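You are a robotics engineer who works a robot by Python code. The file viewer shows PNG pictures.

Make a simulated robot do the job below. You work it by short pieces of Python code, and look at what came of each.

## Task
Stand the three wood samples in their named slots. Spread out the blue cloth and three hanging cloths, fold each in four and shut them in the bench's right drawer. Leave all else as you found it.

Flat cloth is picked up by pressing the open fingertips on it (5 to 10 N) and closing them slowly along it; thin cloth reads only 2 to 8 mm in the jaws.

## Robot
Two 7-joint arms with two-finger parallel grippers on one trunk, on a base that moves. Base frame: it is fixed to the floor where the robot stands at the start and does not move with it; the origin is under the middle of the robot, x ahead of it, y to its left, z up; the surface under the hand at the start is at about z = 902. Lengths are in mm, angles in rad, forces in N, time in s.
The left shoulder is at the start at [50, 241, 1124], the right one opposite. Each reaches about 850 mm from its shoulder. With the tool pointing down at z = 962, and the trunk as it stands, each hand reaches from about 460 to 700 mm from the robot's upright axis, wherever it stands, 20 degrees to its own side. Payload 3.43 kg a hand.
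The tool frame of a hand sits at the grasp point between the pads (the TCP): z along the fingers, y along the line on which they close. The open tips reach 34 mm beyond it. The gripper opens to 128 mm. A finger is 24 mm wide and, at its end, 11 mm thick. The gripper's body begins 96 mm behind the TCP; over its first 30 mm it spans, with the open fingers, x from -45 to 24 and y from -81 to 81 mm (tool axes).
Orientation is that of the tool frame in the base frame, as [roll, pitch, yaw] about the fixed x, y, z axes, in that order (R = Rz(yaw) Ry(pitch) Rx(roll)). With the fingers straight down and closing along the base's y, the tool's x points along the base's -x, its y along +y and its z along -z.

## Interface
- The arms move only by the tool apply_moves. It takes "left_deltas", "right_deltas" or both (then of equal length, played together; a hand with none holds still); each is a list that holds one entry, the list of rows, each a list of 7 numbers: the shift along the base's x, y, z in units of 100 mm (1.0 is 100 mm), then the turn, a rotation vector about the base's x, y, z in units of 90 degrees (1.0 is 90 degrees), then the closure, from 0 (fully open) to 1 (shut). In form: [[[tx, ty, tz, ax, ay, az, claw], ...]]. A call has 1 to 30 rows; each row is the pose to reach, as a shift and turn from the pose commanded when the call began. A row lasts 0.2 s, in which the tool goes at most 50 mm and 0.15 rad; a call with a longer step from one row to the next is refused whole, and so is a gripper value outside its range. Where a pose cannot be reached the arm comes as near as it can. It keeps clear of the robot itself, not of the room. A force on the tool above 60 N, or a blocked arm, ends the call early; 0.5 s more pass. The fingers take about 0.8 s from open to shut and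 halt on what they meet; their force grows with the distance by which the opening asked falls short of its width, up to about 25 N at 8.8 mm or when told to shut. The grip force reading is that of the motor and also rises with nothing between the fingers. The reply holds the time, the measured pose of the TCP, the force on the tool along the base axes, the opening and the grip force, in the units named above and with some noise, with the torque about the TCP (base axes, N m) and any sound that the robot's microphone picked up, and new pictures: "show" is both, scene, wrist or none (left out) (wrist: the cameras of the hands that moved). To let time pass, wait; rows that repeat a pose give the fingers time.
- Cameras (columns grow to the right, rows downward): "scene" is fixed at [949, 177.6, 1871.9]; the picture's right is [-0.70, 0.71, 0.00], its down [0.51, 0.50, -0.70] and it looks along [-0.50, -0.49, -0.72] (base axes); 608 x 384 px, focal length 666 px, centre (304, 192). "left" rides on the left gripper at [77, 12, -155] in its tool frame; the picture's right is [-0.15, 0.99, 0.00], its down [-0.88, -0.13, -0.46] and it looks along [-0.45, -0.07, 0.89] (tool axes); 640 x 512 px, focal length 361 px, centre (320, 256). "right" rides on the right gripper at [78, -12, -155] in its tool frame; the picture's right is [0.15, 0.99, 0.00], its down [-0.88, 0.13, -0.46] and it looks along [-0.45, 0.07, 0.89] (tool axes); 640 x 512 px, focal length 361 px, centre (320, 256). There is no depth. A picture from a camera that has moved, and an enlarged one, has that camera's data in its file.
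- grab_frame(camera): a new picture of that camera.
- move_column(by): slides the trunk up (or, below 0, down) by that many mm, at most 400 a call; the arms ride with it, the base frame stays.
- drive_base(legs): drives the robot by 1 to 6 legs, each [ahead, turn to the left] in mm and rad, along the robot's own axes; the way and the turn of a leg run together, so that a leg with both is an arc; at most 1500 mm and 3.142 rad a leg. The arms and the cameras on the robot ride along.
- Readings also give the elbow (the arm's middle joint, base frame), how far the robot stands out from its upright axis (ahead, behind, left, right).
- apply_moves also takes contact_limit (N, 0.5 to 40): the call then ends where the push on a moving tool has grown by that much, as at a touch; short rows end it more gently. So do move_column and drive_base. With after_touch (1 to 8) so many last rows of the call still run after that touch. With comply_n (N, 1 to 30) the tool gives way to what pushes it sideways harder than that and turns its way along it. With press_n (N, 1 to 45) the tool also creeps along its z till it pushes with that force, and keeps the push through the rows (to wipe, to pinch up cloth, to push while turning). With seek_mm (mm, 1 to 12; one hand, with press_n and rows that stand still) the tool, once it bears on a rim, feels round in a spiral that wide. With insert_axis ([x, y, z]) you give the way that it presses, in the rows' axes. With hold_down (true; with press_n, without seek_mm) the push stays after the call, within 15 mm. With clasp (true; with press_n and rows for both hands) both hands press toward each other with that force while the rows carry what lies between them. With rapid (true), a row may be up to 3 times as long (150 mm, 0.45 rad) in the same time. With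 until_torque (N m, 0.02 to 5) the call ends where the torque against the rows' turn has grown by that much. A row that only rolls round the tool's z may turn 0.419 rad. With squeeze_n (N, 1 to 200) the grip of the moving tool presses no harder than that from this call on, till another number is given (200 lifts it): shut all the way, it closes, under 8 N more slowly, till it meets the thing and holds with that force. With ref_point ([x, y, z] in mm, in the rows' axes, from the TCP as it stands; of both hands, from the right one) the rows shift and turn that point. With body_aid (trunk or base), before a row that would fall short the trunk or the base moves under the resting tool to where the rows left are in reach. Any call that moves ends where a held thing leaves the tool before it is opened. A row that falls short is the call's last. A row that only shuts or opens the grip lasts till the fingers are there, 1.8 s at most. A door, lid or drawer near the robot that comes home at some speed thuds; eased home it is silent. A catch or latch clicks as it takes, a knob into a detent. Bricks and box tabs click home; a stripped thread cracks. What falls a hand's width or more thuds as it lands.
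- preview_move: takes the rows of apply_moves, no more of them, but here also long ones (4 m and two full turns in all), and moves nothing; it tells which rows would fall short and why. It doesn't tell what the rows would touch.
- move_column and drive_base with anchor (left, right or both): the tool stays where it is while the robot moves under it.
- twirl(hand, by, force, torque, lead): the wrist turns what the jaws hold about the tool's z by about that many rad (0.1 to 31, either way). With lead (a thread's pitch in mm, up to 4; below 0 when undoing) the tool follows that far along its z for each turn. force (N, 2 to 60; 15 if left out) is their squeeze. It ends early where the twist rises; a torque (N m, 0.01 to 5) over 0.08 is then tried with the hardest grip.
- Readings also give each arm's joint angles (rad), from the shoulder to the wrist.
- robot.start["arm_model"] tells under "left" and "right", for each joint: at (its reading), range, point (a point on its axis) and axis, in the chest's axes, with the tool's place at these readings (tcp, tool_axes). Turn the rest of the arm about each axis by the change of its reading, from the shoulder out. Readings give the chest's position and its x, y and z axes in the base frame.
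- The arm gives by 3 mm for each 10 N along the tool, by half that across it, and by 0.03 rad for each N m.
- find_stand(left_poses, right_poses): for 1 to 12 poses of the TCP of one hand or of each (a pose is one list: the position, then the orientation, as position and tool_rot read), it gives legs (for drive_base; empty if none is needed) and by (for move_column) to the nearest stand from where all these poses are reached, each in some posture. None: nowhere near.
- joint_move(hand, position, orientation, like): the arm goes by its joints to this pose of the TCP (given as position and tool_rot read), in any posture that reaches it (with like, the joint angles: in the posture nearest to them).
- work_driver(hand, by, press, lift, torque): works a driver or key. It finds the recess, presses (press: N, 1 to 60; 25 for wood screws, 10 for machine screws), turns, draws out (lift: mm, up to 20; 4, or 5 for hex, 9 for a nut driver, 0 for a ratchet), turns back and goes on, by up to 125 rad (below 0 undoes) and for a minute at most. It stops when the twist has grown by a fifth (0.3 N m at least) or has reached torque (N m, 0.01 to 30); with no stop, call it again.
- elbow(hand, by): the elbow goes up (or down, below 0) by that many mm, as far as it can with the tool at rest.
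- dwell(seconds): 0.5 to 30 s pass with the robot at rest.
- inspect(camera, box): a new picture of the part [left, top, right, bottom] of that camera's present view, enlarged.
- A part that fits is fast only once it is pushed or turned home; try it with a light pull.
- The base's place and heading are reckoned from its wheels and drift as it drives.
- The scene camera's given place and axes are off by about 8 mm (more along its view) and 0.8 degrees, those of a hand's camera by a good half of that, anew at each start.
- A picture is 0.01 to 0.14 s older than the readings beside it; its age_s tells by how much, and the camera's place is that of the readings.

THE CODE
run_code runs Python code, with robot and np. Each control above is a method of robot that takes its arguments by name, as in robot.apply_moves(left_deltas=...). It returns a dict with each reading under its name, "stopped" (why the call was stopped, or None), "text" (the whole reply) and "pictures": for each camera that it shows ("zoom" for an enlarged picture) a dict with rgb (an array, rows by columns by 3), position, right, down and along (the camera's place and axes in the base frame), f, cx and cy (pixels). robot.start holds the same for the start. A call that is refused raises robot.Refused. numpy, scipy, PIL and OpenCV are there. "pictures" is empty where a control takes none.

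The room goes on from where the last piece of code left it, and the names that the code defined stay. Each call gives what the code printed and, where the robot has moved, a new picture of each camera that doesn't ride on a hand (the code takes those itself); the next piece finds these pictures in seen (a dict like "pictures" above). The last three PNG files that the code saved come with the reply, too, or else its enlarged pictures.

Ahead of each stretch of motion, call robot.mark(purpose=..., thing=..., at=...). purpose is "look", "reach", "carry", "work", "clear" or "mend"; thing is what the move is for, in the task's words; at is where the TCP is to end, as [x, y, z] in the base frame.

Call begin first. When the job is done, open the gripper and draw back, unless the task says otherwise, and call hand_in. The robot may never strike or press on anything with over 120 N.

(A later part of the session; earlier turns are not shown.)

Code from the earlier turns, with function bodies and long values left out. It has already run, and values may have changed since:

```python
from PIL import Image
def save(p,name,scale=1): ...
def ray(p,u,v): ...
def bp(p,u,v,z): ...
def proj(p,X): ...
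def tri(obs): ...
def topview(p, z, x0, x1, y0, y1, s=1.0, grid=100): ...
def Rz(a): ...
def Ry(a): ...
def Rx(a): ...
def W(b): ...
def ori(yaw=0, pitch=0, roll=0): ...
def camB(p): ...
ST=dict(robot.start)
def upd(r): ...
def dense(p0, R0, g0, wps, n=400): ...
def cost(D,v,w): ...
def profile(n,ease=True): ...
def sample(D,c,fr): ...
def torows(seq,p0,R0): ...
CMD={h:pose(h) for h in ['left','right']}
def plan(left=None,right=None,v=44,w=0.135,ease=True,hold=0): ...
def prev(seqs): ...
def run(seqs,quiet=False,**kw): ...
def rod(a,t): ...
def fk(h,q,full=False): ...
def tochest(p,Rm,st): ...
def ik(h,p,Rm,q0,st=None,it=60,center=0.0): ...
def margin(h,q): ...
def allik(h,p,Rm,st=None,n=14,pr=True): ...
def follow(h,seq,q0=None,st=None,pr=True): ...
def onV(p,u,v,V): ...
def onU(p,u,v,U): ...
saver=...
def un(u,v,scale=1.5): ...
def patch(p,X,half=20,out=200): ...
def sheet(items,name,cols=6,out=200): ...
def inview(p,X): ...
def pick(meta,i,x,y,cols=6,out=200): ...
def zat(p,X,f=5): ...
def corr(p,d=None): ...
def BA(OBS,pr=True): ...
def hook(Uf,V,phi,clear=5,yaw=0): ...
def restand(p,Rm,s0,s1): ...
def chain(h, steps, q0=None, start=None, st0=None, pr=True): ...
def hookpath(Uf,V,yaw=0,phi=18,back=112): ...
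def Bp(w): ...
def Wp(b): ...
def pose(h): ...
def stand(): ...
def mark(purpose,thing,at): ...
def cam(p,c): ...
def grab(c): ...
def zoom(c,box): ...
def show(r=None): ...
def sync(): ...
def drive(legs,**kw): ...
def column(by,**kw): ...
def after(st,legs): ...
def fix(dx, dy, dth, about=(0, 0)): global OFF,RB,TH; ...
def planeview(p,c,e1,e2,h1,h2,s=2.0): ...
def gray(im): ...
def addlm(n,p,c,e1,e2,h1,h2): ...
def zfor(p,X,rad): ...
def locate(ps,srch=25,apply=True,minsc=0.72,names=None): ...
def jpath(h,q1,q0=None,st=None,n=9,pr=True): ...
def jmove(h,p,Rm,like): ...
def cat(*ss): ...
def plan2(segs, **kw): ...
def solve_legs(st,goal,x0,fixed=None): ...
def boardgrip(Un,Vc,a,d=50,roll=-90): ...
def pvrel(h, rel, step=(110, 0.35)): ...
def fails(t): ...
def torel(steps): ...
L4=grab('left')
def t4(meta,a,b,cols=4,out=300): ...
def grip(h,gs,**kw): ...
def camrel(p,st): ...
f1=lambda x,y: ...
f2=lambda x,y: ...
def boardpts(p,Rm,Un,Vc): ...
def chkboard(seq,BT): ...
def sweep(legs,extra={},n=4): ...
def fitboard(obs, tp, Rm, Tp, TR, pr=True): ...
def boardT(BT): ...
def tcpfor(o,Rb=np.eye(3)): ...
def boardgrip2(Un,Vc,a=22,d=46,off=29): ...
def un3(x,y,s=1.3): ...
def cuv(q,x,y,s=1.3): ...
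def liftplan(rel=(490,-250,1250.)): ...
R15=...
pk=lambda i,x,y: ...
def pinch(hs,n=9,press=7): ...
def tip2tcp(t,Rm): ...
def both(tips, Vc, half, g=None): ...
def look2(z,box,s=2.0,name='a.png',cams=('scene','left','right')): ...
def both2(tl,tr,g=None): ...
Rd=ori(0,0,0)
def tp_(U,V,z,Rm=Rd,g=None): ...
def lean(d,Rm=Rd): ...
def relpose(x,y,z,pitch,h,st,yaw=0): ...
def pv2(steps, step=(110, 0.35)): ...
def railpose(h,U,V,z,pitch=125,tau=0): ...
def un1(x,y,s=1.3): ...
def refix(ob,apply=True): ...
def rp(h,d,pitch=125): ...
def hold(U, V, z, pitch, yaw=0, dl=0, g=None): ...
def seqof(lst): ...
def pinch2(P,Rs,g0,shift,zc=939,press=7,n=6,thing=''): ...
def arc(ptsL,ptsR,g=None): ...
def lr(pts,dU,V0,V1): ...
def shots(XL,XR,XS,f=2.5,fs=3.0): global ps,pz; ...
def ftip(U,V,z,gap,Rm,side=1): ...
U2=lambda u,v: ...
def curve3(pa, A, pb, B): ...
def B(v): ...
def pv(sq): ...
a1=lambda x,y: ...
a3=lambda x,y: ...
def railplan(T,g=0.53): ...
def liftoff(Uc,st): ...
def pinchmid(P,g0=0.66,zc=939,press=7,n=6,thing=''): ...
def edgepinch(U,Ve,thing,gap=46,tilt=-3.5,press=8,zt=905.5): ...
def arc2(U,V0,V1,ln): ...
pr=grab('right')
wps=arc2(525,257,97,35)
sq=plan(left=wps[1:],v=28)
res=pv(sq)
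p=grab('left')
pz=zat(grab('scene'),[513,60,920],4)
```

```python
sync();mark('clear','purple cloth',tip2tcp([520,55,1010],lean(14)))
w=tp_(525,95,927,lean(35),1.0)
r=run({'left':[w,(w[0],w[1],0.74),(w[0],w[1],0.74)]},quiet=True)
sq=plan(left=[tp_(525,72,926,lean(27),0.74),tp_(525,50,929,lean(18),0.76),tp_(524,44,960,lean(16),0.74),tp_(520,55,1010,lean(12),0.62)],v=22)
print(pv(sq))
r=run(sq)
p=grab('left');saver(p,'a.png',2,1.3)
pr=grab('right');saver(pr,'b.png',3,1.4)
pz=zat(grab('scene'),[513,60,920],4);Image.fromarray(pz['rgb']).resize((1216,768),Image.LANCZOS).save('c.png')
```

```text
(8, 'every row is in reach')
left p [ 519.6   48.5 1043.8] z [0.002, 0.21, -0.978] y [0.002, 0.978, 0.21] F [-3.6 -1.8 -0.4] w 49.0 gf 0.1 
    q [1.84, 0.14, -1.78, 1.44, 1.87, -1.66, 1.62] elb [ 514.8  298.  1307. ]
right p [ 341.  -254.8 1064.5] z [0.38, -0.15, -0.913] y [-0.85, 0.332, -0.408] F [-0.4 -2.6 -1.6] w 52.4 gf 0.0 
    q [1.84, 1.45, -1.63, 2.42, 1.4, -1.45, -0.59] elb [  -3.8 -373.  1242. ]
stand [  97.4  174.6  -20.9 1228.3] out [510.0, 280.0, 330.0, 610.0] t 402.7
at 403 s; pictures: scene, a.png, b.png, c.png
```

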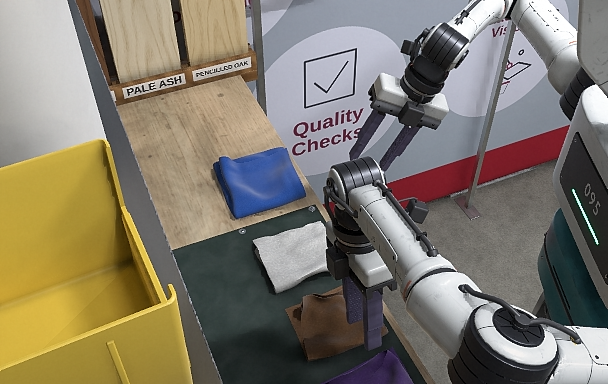

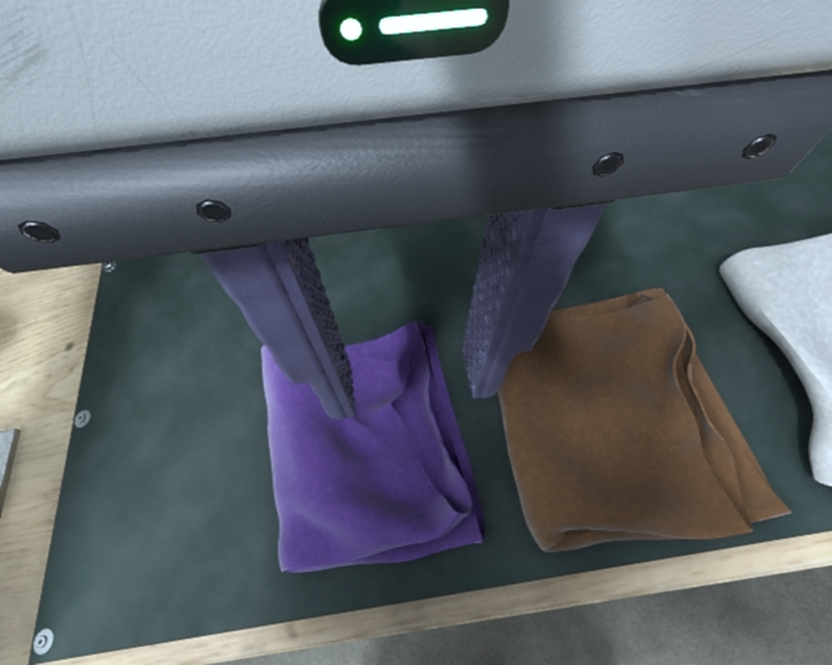

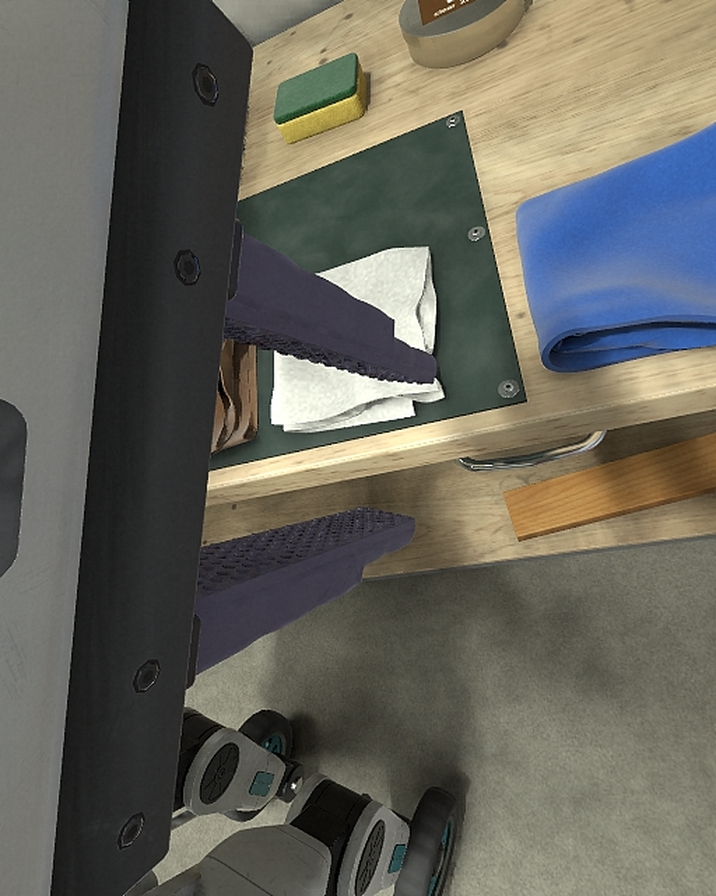

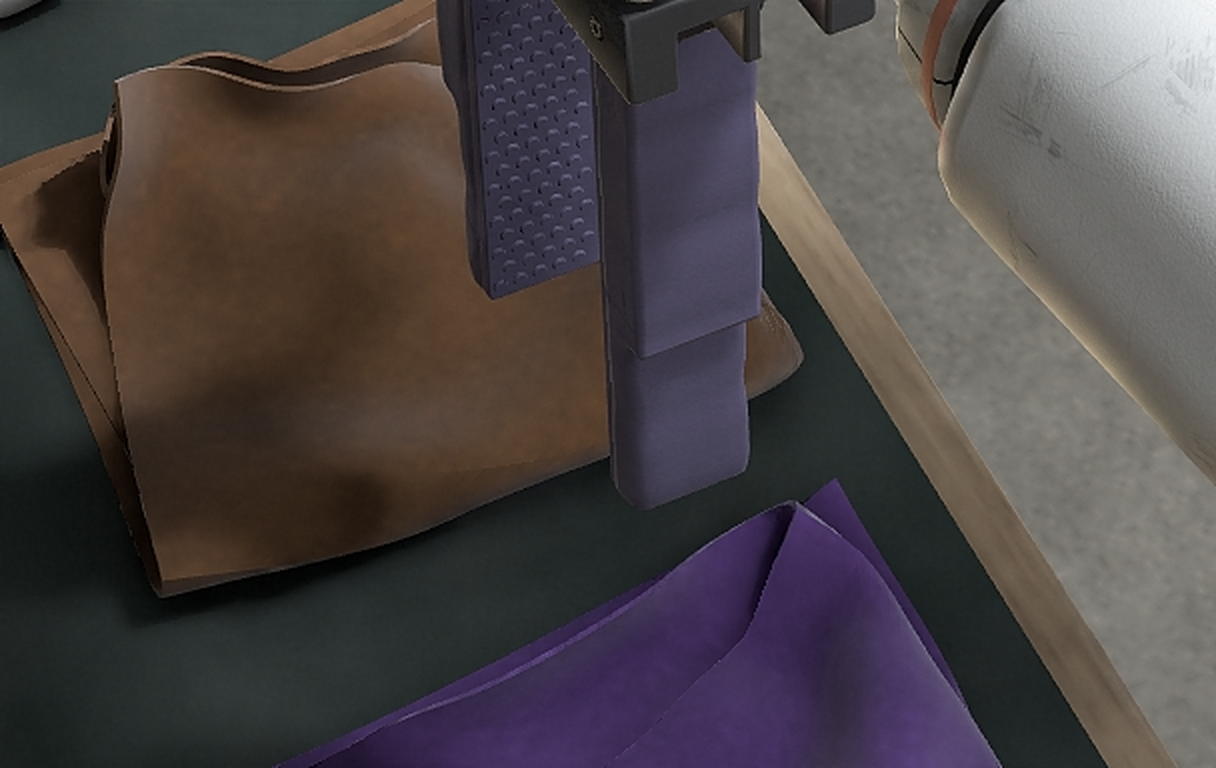

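```python
lz=zat(p,[525,100,912],2.5);saver(lz,'a.png',2,1.6)
hz=zat(pr,[420,-290,815],3.5);saver(hz,'b.png',3,1.6);prH=pr
for uv in [(460,459),(600,436),(530,461)]: print([bp(pr,*a3(*uv),z) for z in (800,815,830)])
```

```text
[array([ 449.6, -253.4,  800. ]), array([ 442.8, -255.4,  815. ]), array([ 436. , -257.4,  830. ])]
[array([ 446.5, -367.5,  800. ]), array([ 439.8, -365.4,  815. ]), array([ 433.1, -363.2,  830. ])]
[array([ 435.8, -310.6,  800. ]), array([ 429.5, -310.6,  815. ]), array([ 423.2, -310.5,  830. ])]
at 403 s; pictures: a.png, b.png
```

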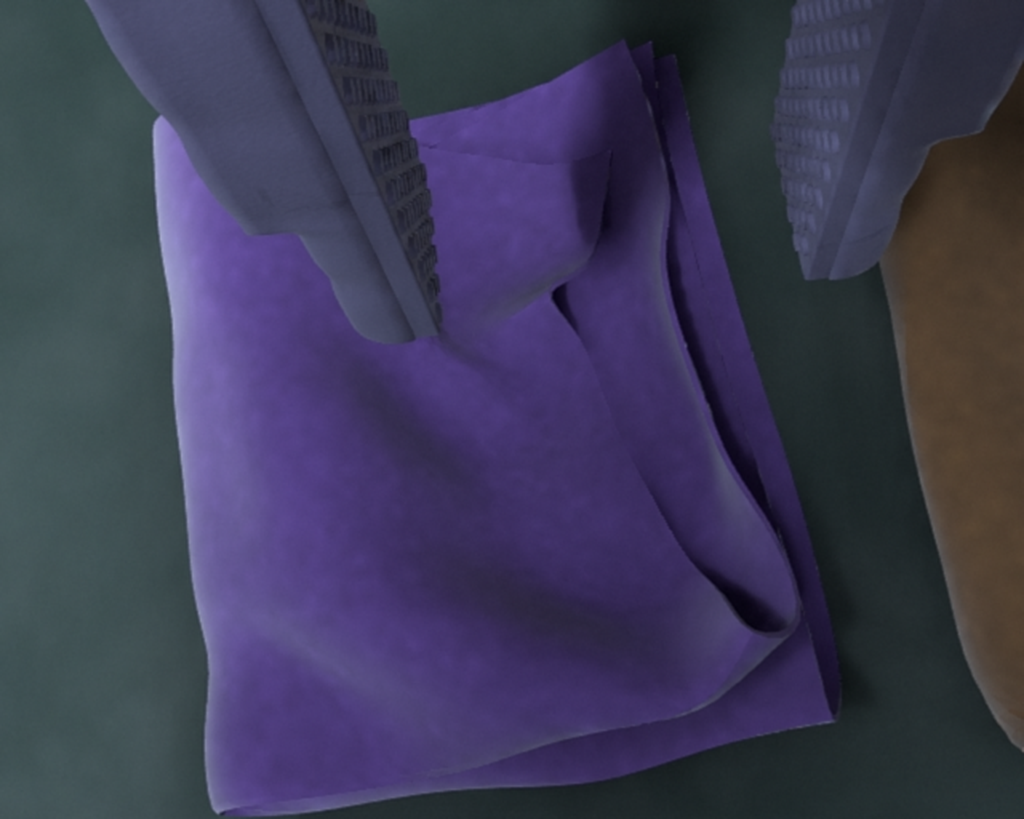

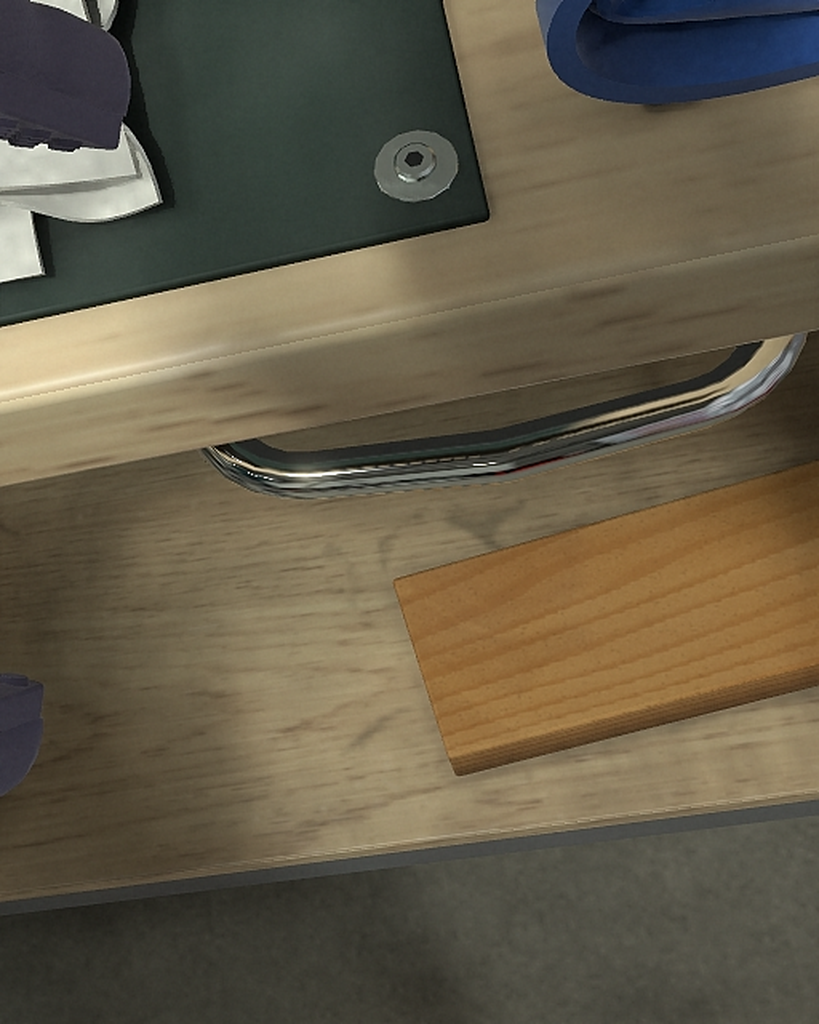

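```python
b3=lambda x,y:un3(x,y,1.6)
print('screw',bp(hz,*b3(414,160),907),'mat corner',bp(hz,*b3(489,217),904))
print('top edge',bp(hz,*b3(400,325),902),'lower edge',[onU(hz,*b3(400,411),U) for U in (422,426)])
for uv in [(500,466),(310,476),(700,403),(225,455),(785,342)]: print(uv,[bp(hz,*b3(*uv),z) for z in (795,810,825)])
print(hz['position'])
c=[]
for k,v in list(globals().items()):
    if isinstance(v,dict) and 'rgb' in v and v.get('cam') in('left','right'):
        X=np.array([428,-305,812]);u,w=proj(v,X);d=X-v['position']
        if d@v['along']>0 and 0<u<640 and 0<w<512 and v['position'][0]<380: c.append(k);print(k,v['position'],round(u),round(w))
```

```text
screw [ 446.7 -306.2  907. ] mat corner [ 434.5 -316.   904. ]
top edge [ 419.2 -298.7  902. ] lower edge [array([ 422. , -294.6,  861.9]), array([ 426. , -294.3,  853.1])]
(500, 466) [array([ 435.5, -310. ,  795. ]), array([ 429.3, -309.9,  810. ]), array([ 423.1, -309.9,  825. ])]
(310, 476) [array([ 441.1, -270.7,  795. ]), array([ 434.7, -272. ,  810. ]), array([ 428.2, -273.4,  825. ])]
(700, 403) [array([ 441.5, -351.2,  795. ]), array([ 435.1, -349.6,  810. ]), array([ 428.6, -348.1,  825. ])]
(225, 455) [array([ 449.8, -253. ,  795. ]), array([ 443.1, -255. ,  810. ]), array([ 436.4, -257. ,  825. ])]
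(785, 342) [array([ 451.5, -369.9,  795. ]), array([ 444.7, -367.7,  810. ]), array([ 438. , -365.5,  825. ])]
[ 262.6 -308.6 1212.5]
R15 [ 192.5 -546.7 1364.7] 477 102
R16 [ 298.6 -694.3 1353. ] 622 50
pr [ 262.6 -308.6 1212.5] 332 138
hz [ 262.6 -308.6 1212.5] 295 214
prH [ 262.6 -308.6 1212.5] 332 138
at 403 s; pictures: none, as the robot has not moved
```

```python
im=Image.fromarray(R15['rgb']).crop((400,40,560,168)).resize((1280,1024),Image.LANCZOS);im.save('a.png')
for z in (780,800,820): print(z,proj(R15,bp(hz,*b3(500,466),z)))
st=stand()
for v in ['L0','L1','L2','L3','L4','R1','R2','R3','R4','RW','LW']: print(v,globals()[v]['position'].round(),globals()[v]['along'].round(2))
```

```text
780 [465.5 100.7]
800 [470.5 101.6]
820 [475.8 102.6]
L0 [ 282.   80. 1091.] [ 0.4  0.1 -0.9]
L1 [ 222.  202. 1339.] [ 0.7 -0.1 -0.7]
L2 [ 393.  118. 1342.] [ 0.7 -0.3 -0.7]
L3 [ 514.   35. 1071.] [ 0.7 -0.1 -0.7]
L4 [ -51.  326. 1083.] [ 1.  -0.2  0.1]
R1 [ 344. -316. 1161.] [ 0.3 -0.9 -0.1]
R2 [ 306. -400. 1160.] [-0.1 -1.  -0.1]
R3 [ 510. -148. 1069.] [ 0.7  0.1 -0.7]
R4 [ 260. -196. 1156.] [ 0.7  0.5 -0.5]
RW [ 385. -397. 1306.] [ 0.2  0.8 -0.6]
LW [ 422.   -8. 1292.] [ 0.6 -0.3 -0.7]
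at 403 s; pictures: a.png
```

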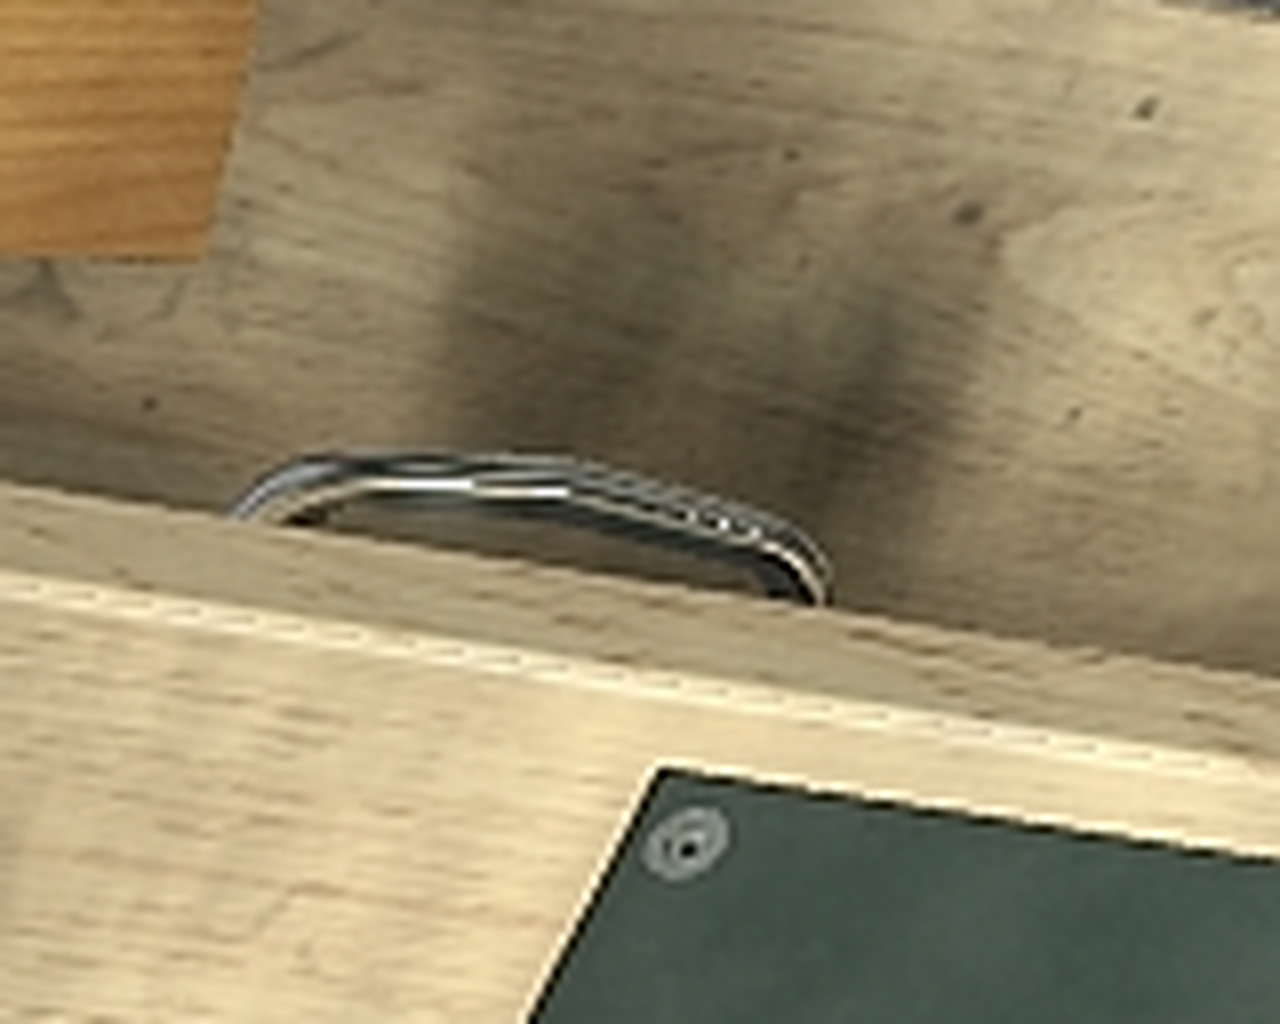

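```python
for z in (780,800,820): print(z,proj(L4,bp(hz,*b3(500,466),z)))
print(L4['right'],L4['down'],L4['f'])
Image.fromarray(L4['rgb']).resize((1280,1024),Image.LANCZOS).save('a.png')
```

```text
780 [117.4 -23.3]
800 [110.  -15.6]
820 [102.4  -7.7]
[ 0.3  0.9 -0.3] [0.  0.3 0.9] 360.7
at 403 s; pictures: a.png
```

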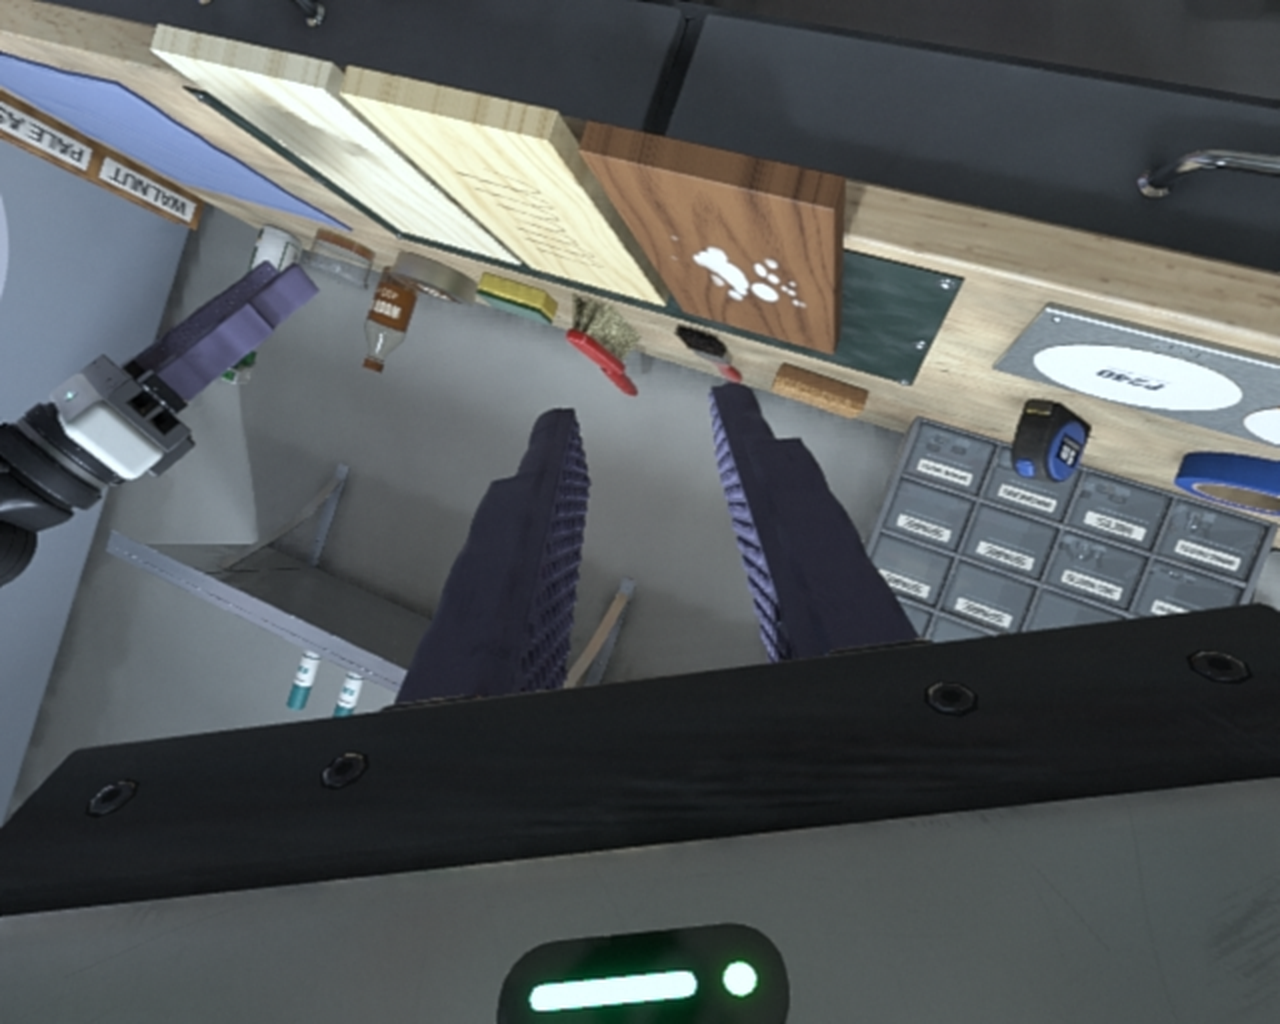

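```python
for U in (440,452,465,478):
    print(U,'Lbase',onU(L4,1153/2,183/2,U),'Rbase',onU(L4,316/2,14/2,U),'split',onU(L4,693/2,15/2,U),onU(L4,655/2,130/2,U))
zb=onU(L4,1153/2,183/2,465)[2]
for z in (795,805,815): print(z,'Lbar',bp(L4,1275/2,164/2,z),bp(L4,1215/2,160/2,z),'Lbase',bp(L4,1153/2,183/2,z),'Rbar',bp(hz,*b3(500,466),z))
print(bp(L4,945/2,284/2,906),bp(L4,1100/2,226/2,862))
```

```text
440 Lbase [440.  428.6 817.9] Rbase [ 440.  -205.6  817.6] split [440.  111.6 766.6] [440.  112.8 850.4]
452 Lbase [452.  431.2 811.4] Rbase [ 452.  -218.6  811.1] split [452.  106.4 758.9] [452.  107.6 844.7]
465 Lbase [465.  433.9 804.4] Rbase [ 465.  -232.7  804.1] split [465.  100.7 750.5] [465.  101.9 838.5]
478 Lbase [478.  436.6 797.3] Rbase [ 478.  -246.8  797. ] split [478.   95.  742.1] [478.   96.3 832.3]
795 Lbar [437.7 484.5 795. ] [444.8 456.6 795. ] Lbase [482.3 437.5 795. ] Rbar [ 435.5 -310.   795. ]
805 Lbar [420.8 479.  805. ] [427.6 452.1 805. ] Lbase [463.8 433.6 805. ] Rbar [ 431.3 -309.9  805. ]
815 Lbar [403.8 473.5 815. ] [410.4 447.6 815. ] Lbase [445.3 429.8 815. ] Rbar [ 427.2 -309.9  815. ]
[439.1 336.4 906. ] [413.3 405.1 862. ]
at 403 s; pictures: none, as the robot has not moved
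```

```python
sync();st=stand()
def rel(x,y,z,Rm,s=None): return restand(np.array([x,y,z],float),Rm,(0,0,0,0),(*(s or stand())[:3],0))
HB=np.array([431,-308,799.])
def hpose(out,ph,back=0,depth=20,g=None,V=None):
    Rm=ori(0,ph,-90);b=HB-[out,0,0]
    if V is not None: b[1]=V
    return (b-Rm[:,2]*(34-depth+back),Rm,g)
preL=rel(440,190,1050,Rd);preR=rel(440,-115,1050,ori(0,35,-90))
pull=[(0,62),(60,48),(130,30),(200,12),(270,-6)]
def T_(U,V,z,ln=0): return tp_(U,V,z,lean(ln))[:2]
for S in [(-70,-200,0),(-85,-200,0),(-70,-170,0)]:
    s1=(*S,st[3]);base=[{'left':preL,'right':preR},('st',s1)]
    A_=base+[{'right':hpose(0,55,110)[:2]},{'right':hpose(0,62,50)[:2]}]+[{'right':hpose(*x)[:2]} for x in pull]+[{'right':hpose(270,-6,110)[:2]}]
    print(S,'pull',pv2(A_,step=(140,0.4)))
    print(' left',pv2(base+[{'left':T_(*x)} for x in [(525,150,908),(525,150,1040),(330,0,1040),(330,-100,880),(330,10,770,-25),(400,10,1000),(515,0,908),(515,0,1040),(330,-260,1040),(330,-260,880),(330,-150,770,-25)]],step=(200,0.5)))
    print(' right',pv2(base+[{'right':T_(*x)} for x in [(450,-200,1000),(515,-155,908),(515,-155,1040),(330,-410,1040),(330,-410,880),(330,-300,770,-25),(400,-300,1000),(515,-340,908),(515,-340,1080),(330,-610,1060),(330,-610,920),(330,-460,775,-25)]],step=(200,0.5)))
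```

```text
(-70, -200, 0) pull ([2, 4, 5, 6, 7, 8, 9, 10, 11], 'every row is in reach')
 left ([2, 4, 5, 7, 8, 9, 11, 12, 13, 15, 16, 17], ['left 16, 17 | row 16: the arm would meet the other arm'])
 right ([2, 6, 7, 8, 10, 11, 12, 14, 15, 16, 18, 19, 21], ['right 7, 8 | row 7: the arm is stretched'])
(-85, -200, 0) pull ([2, 4, 5, 6, 7, 8, 9, 10, 11], 'every row is in reach')
 left ([2, 4, 5, 7, 8, 9, 11, 12, 13, 15, 16, 17], ['left 16, 17 | row 16: the arm would meet the other arm'])
 right ([2, 6, 7, 8, 10, 11, 12, 14, 15, 16, 18, 19, 21], ["right 7, 8 | row 7: the arm would meet the robot's body"])
(-70, -170, 0) pull ([2, 4, 5, 6, 7, 8, 9, 10, 11], 'every row is in reach')
 left ([2, 4, 5, 7, 8, 9, 11, 12, 13, 15, 16, 17], ['left 15, 16, 17 | row 15: the arm would meet the other arm'])
 right ([2, 6, 7, 8, 10, 11, 12, 14, 15, 16, 18, 19, 21], 'every row is in reach')
at 403 s; pictures: scene
```

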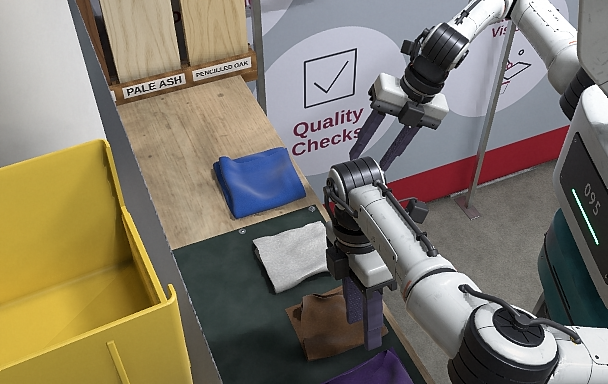

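```python
sq=plan(left=[(*preL,0.64)],right=[(*preR,0.75)],v=44,w=0.14);print(pv(sq))
mark('reach',"bench's right drawer",preR[0])
r=run(sq,quiet=True)
legs=solve_legs(stand(),(-64,-172,0),[(-50,88),(-290,0),(-50,-67)]);print(legs)
sweep(legs,n=2)
```

```text
(6, 'every row is in reach')
[[-48.3, 95.2], [-309.1, 0.0], [-52.9, -74.3]]
[74.0, 173.0, 27.0] {'rT': [519.0, 268.0], 'rE': [530.0, -61.0], 'lT': [382.0, 541.0], 'lE': [120.0, 690.0]}
[59.0, 155.0, 74.0] {'rT': [289.0, 548.0], 'rE': [539.0, 334.0], 'lT': [-4.0, 630.0], 'lE': [-291.0, 538.0]}
[17.0, 7.0, 74.0] {'rT': [247.0, 399.0], 'rE': [497.0, 185.0], 'lT': [-46.0, 482.0], 'lE': [-333.0, 389.0]}
[-25.0, -142.0, 74.0] {'rT': [205.0, 250.0], 'rE': [455.0, 36.0], 'lT': [-88.0, 333.0], 'lE': [-375.0, 240.0]}
[-39.0, -164.0, 37.0] {'rT': [381.0, 10.0], 'rE': [451.0, -311.0], 'lT': [197.0, 253.0], 'lE': [-88.0, 353.0]}
[-64.0, -172.0, -0.0] {'rT': [376.0, -287.0], 'rE': [238.0, -586.0], 'lT': [376.0, 18.0], 'lE': [209.0, 269.0]}
at 404 s; pictures: scene
```

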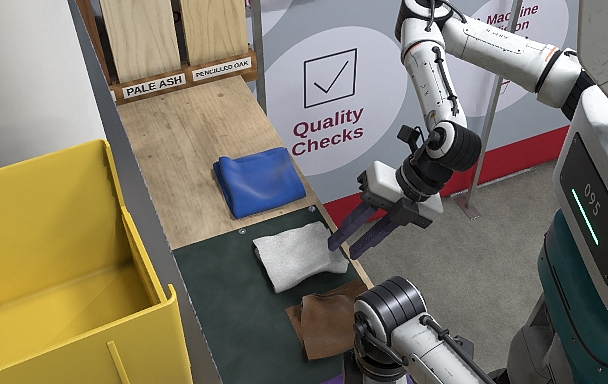

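```python
e=after(stand(),legs)
mark('reach',"bench's right drawer",restand(CMD['right'][0],np.eye(3),stand(),e)[0])
r=drive(legs)
pl2,pr2=grab('left'),grab('right')
a=topview(pl2,904,380,800,-550,400,1.1,50);b=topview(pr2,904,380,800,-550,400,1.1,50)
Image.fromarray(np.vstack([a,b])).save('a.png')
saver(pr2,'b.png',3,1.5)
locate([pl2,pr2],apply=False)
```

```text
left p [ 379.4   21.6 1049.8] z [-0.004, -0.002, -1.0] y [0.002, 1.0, -0.002] F [-1.5 -2.7  0.1] w 45.9 gf 0.1 
    q [1.86, 0.76, -1.76, 1.83, 1.78, -1.53, 1.05] elb [ 213.9  272.3 1293. ]
right p [ 377.7 -283.4 1049.9] z [0.573, 0.002, -0.819] y [-0.819, 0.0, -0.573] F [ 0.3 -1.  -2.2] w 33.3 gf 0.1 
    q [1.73, 0.65, -1.67, 2.29, 1.05, -1.53, 0.09] elb [ 237.8 -583.3 1267. ]
stand [ -67.1 -168.7   -0.2 1228.1] out [490.0, 280.0, 510.0, 470.0] t 413.7
drift [1.16, 6.51, 0.36] [('scrFR', 'r', 0.9, [0.0, -0.5]), ('scrMR', 'r', 0.95, [1.8, 1.6]), ('scrBR', 'r', 0.84, [-16.2, -0.3])]
at 414 s; pictures: scene, a.png, b.png
```

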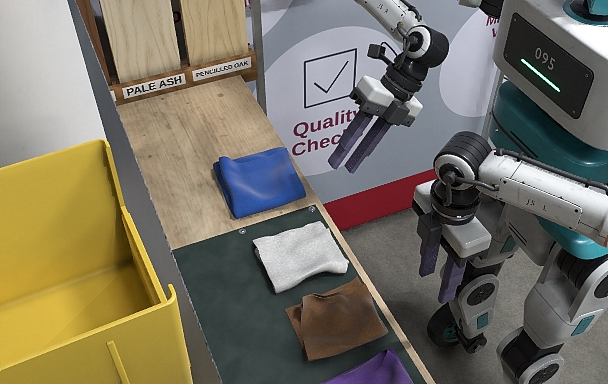

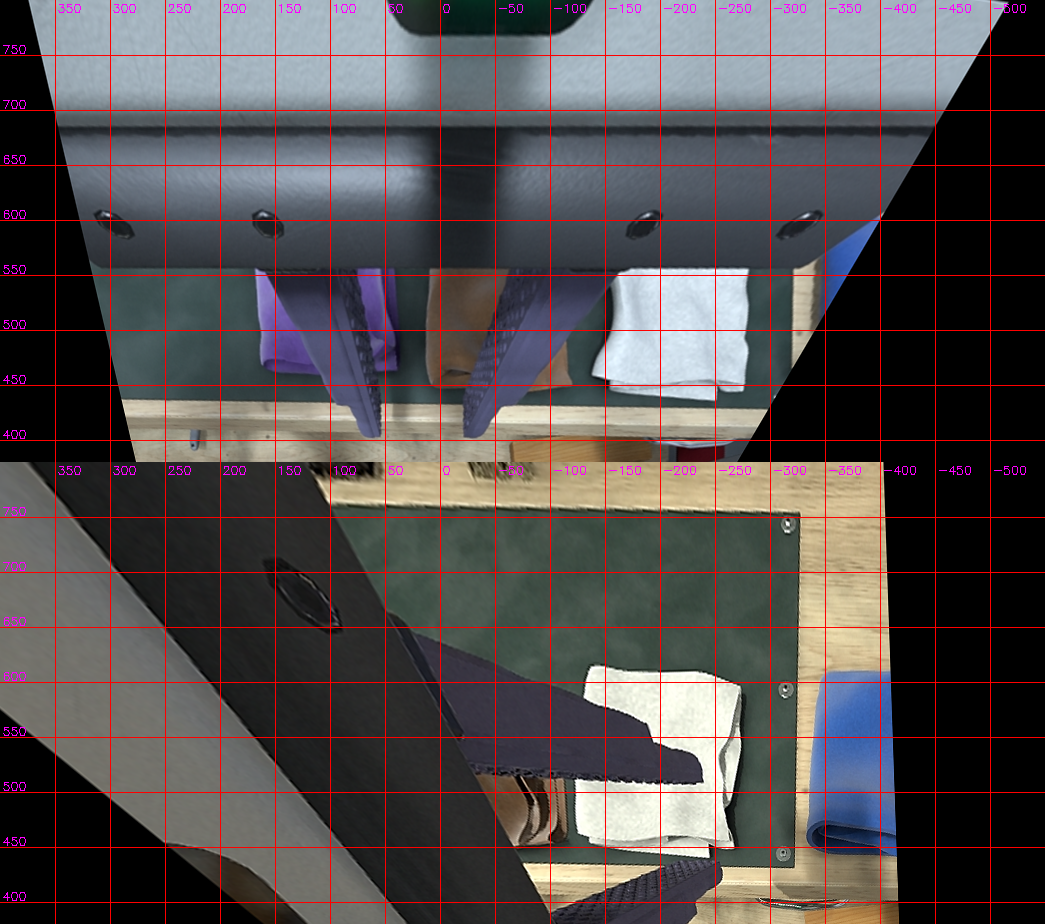

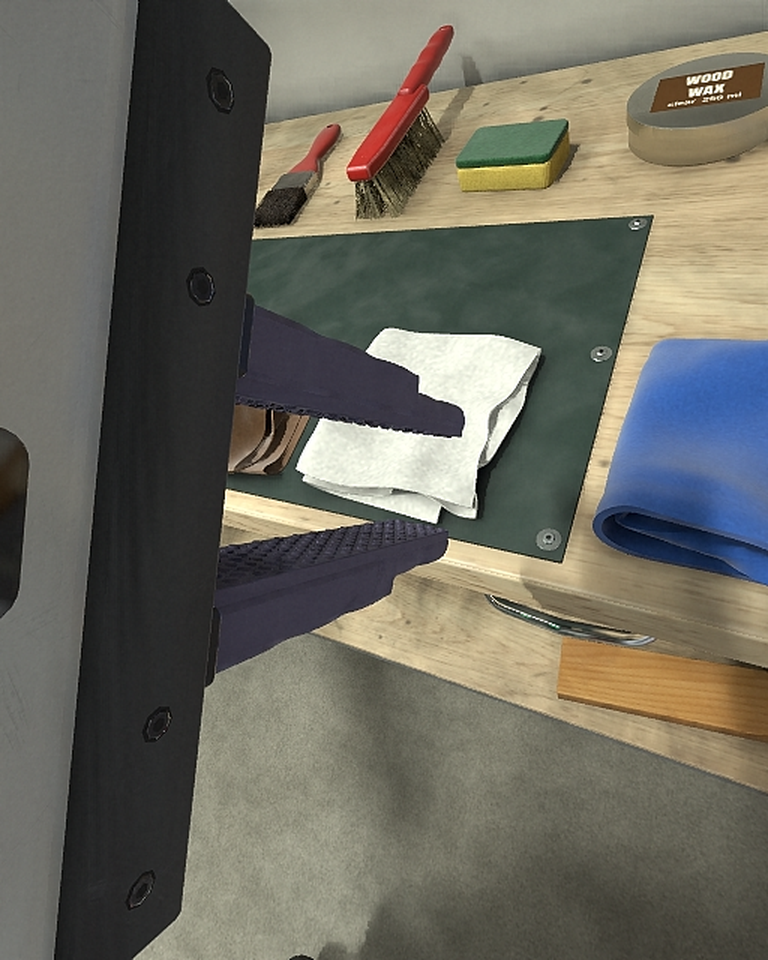

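```python
fix(1,6.5,0.82,about=(444,-312));sync();print(stand())
sq=plan(right=[([345,-300,965],ori(0,48,-90),0.72),hpose(0,60,65,g=0.72)],v=40)
print(pv(sq))
mark('reach',"bench's right drawer",hpose(0,62,0)[0])
r=run(sq)
pr=grab('right');hz2=zat(pr,HB,2.2);saver(hz2,'a.png',3,1.6)
```

```text
(np.float64(-68.12628919147306), np.float64(-169.5549203119114), np.float64(0.6135036199204974), 1228.1)
(7, 'every row is in reach')
left p [ 375.6   27.  1049.9] z [-0.004, -0.002, -1.0] y [-0.012, 1.0, -0.002] F [-1.2 -3.1  0.6] w 45.9 gf 0.2 
    q [1.86, 0.76, -1.76, 1.83, 1.78, -1.53, 1.05] elb [ 206.6  275.4 1293. ]
right p [ 361.9 -308.3  838.7] z [0.867, -0.003, -0.499] y [-0.499, -0.0, -0.867] F [ 1.  -2.4 -2.8] w 36.0 gf 0.1 
    q [1.1, 0.59, -2.17, 2.1, -0.27, -1.58, 0.52] elb [ 220.  -566.2 1096. ]
stand [ -68.1 -169.6    0.6 1228. ] out [490.0, 280.0, 510.0, 470.0] t 415.7
at 416 s; pictures: scene, a.png
```

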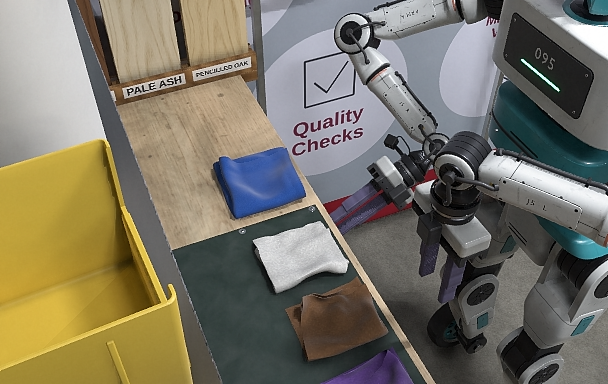

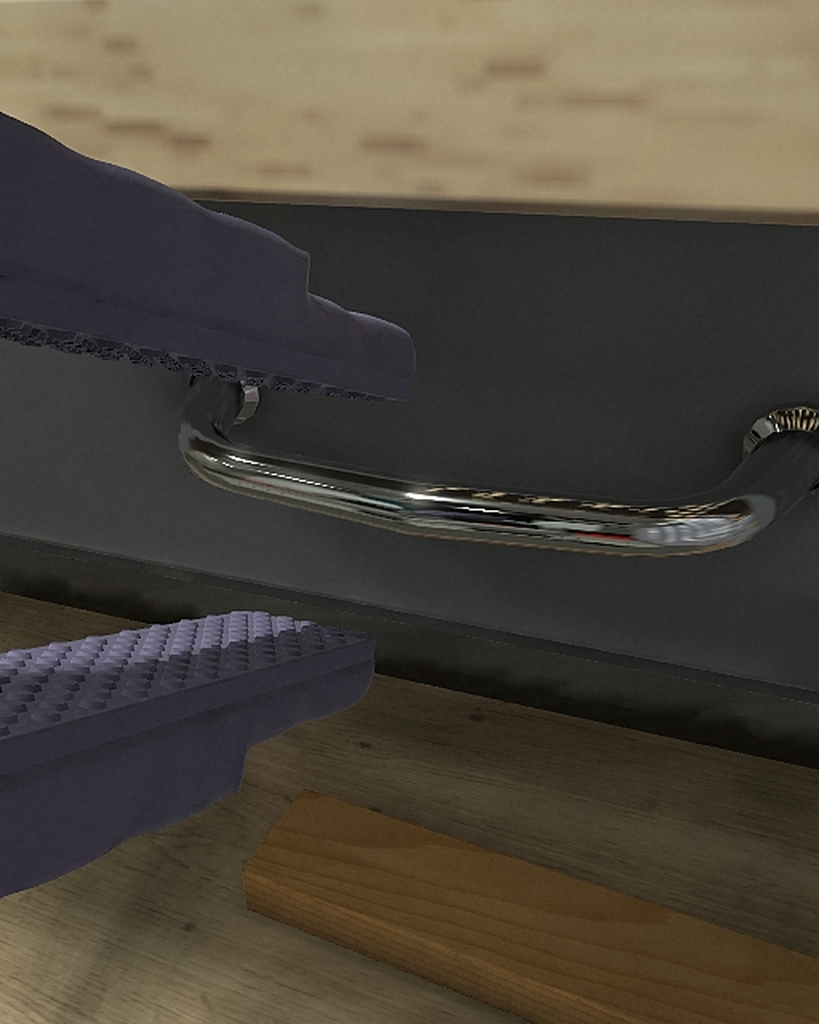

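```python
X,e=tri([(hz,*b3(500,466)),(hz2,*b3(408,507))]);print(X,e)
print('lower edge of top',onU(hz2,*b3(500,205),422))
print('feet',bp(hz2,*b3(795,440),X[2]),bp(hz2,*b3(228,400),X[2]))
print('diam',np.linalg.norm(onV(hz2,*b3(408,480),X[1])-onV(hz2,*b3(408,534),X[1])))
for z in (795,799,803): print(bp(hz2,*b3(408,507),z))
```

```text
[ 432.8 -308.8  799.8] [array([2.5, 3. ]), array([-1.1, -4. ])]
lower edge of top [ 422.  -329.4  863.9]
feet [ 477.6 -372.3  799.8] [ 466.2 -250.6  799.8]
diam 11.421453712708963
[ 439.3 -305.   795. ]
[ 433.  -307.4  799. ]
[ 426.8 -309.9  803. ]
at 416 s; pictures: none, as the robot has not moved
```

```python
HB=np.array([431.5,-308,799.7])
mark('reach',"bench's right drawer",hpose(0,62,0,22)[0])
sq=plan(right=[hpose(0,62,0,22,g=0.72)],v=22);sq['right']+=[(*sq['right'][-1][:2],1.0)]*2
r=run(sq)
if not r['stopped'] and 6<ST['right_grip_width']<14:
    phf=lambda o:float(np.interp(o,[0,60,130,200,270,300],[62,48,30,12,-6,-12]))
    mark('work',"bench's right drawer",hpose(200,phf(200),0,22)[0])
    sq=plan(right=[hpose(o,phf(o),0,22,g=1.0) for o in (30,60,95,130,165,200)],v=22)
    print(pv(sq))
    r=run(sq)
pl2,pr2=grab('left'),grab('right')
saver(pl2,'a.png',2,1.4);saver(pr2,'b.png',3,1.4)
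```

```text
left p [ 375.8   26.8 1049.9] z [-0.004, -0.002, -1.0] y [-0.012, 1.0, -0.002] F [-1.2 -3.1  0.7] w 45.9 gf 0.1 
    q [1.86, 0.76, -1.76, 1.83, 1.78, -1.53, 1.05] elb [ 206.6  275.4 1293. ]
right p [ 420.7 -308.   804.9] z [0.885, -0.004, -0.466] y [-0.466, 0.008, -0.885] F [ 0.7 -3.5 -1.8] w 11.6 gf 24.6 
    q [1.08, 0.54, -2.14, 1.85, -0.28, -1.4, 0.57] elb [ 225.8 -550.9 1090. ]
stand [ -68.1 -169.6    0.6 1228.2] out [520.0, 280.0, 510.0, 450.0] t 418.4
(10, 'every row is in reach')
left p [ 375.7   26.8 1049.7] z [-0.004, -0.002, -1.0] y [-0.012, 1.0, -0.002] F [ 0.1 -2.  -0.6] w 45.9 gf 0.0 
    q [1.86, 0.76, -1.76, 1.83, 1.78, -1.53, 1.05] elb [ 206.6  275.4 1293. ]
right p [ 232.7 -308.1  816.4] z [0.229, 0.004, -0.974] y [-0.973, 0.013, -0.229] F [ 6.  -0.6  4.3] w 12.2 gf 24.9 
    q [1.24, 0.7, -2.01, 2.31, 0.69, -1.35, 0.27] elb [ 221.6 -591.4 1139. ]
stand [ -68.1 -169.6    0.6 1228.1] out [490.0, 280.0, 510.0, 490.0] t 420.8
at 421 s; pictures: scene, a.png, b.png
```

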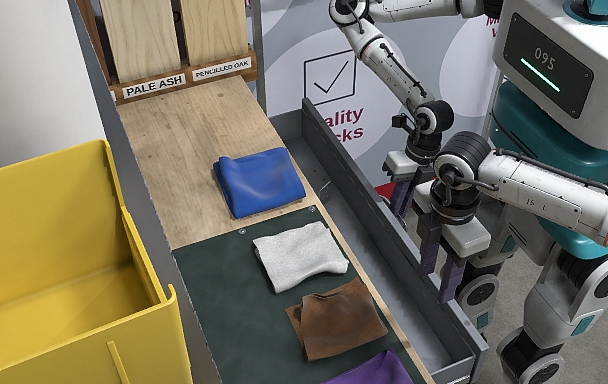

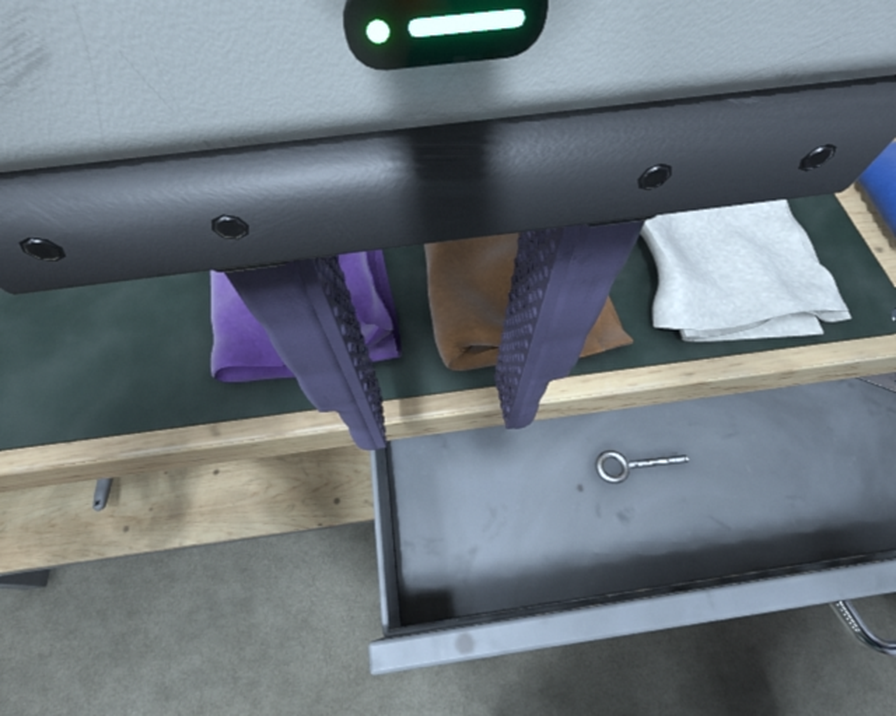

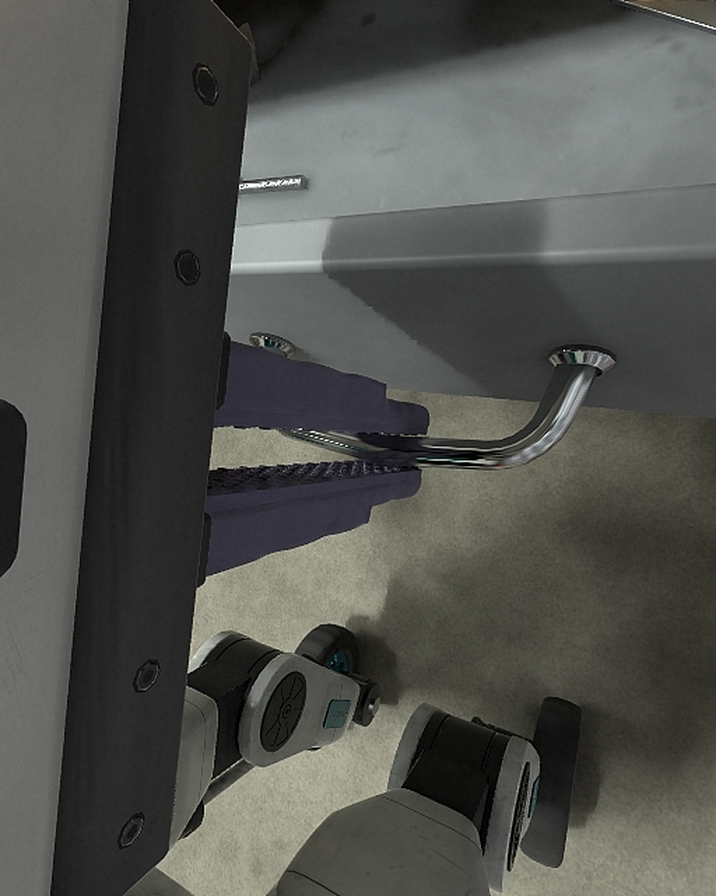

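```python
mark('work',"bench's right drawer",hpose(280,phf(280),0,22)[0])
sq=plan(right=[hpose(o,phf(o),0,22,g=1.0) for o in (240,280)],v=20)
print(pv(sq))
r=run(sq,contact_limit=22)
pl2,pr2=grab('left'),grab('right')
saver(pl2,'a.png',2,1.4);saver(pr2,'b.png',3,1.4)
pz=zat(grab('scene'),[300,-330,800],1.6);Image.fromarray(pz['rgb']).resize((1216,768),Image.LANCZOS).save('c.png')
```

```text
(6, 'every row is in reach')
left p [ 375.9   26.8 1049.9] z [-0.004, -0.002, -1.0] y [-0.012, 1.0, -0.002] F [-0.6 -2.4  0. ] w 45.9 gf 0.1 
    q [1.86, 0.76, -1.76, 1.83, 1.78, -1.53, 1.05] elb [ 206.6  275.4 1293. ]
right p [ 157.1 -308.1  816.5] z [-0.122, 0.008, -0.992] y [-0.992, 0.012, 0.122] F [ 6.  -2.6  1.9] w 12.2 gf 24.7 
    q [1.24, 0.71, -1.98, 2.3, 1.07, -1.28, 0.15] elb [ 219.  -595.7 1140. ]
stand [ -68.1 -169.6    0.6 1228.1] out [490.0, 280.0, 510.0, 500.0] t 424.3
at 424 s; pictures: scene, a.png, b.png, c.png
```

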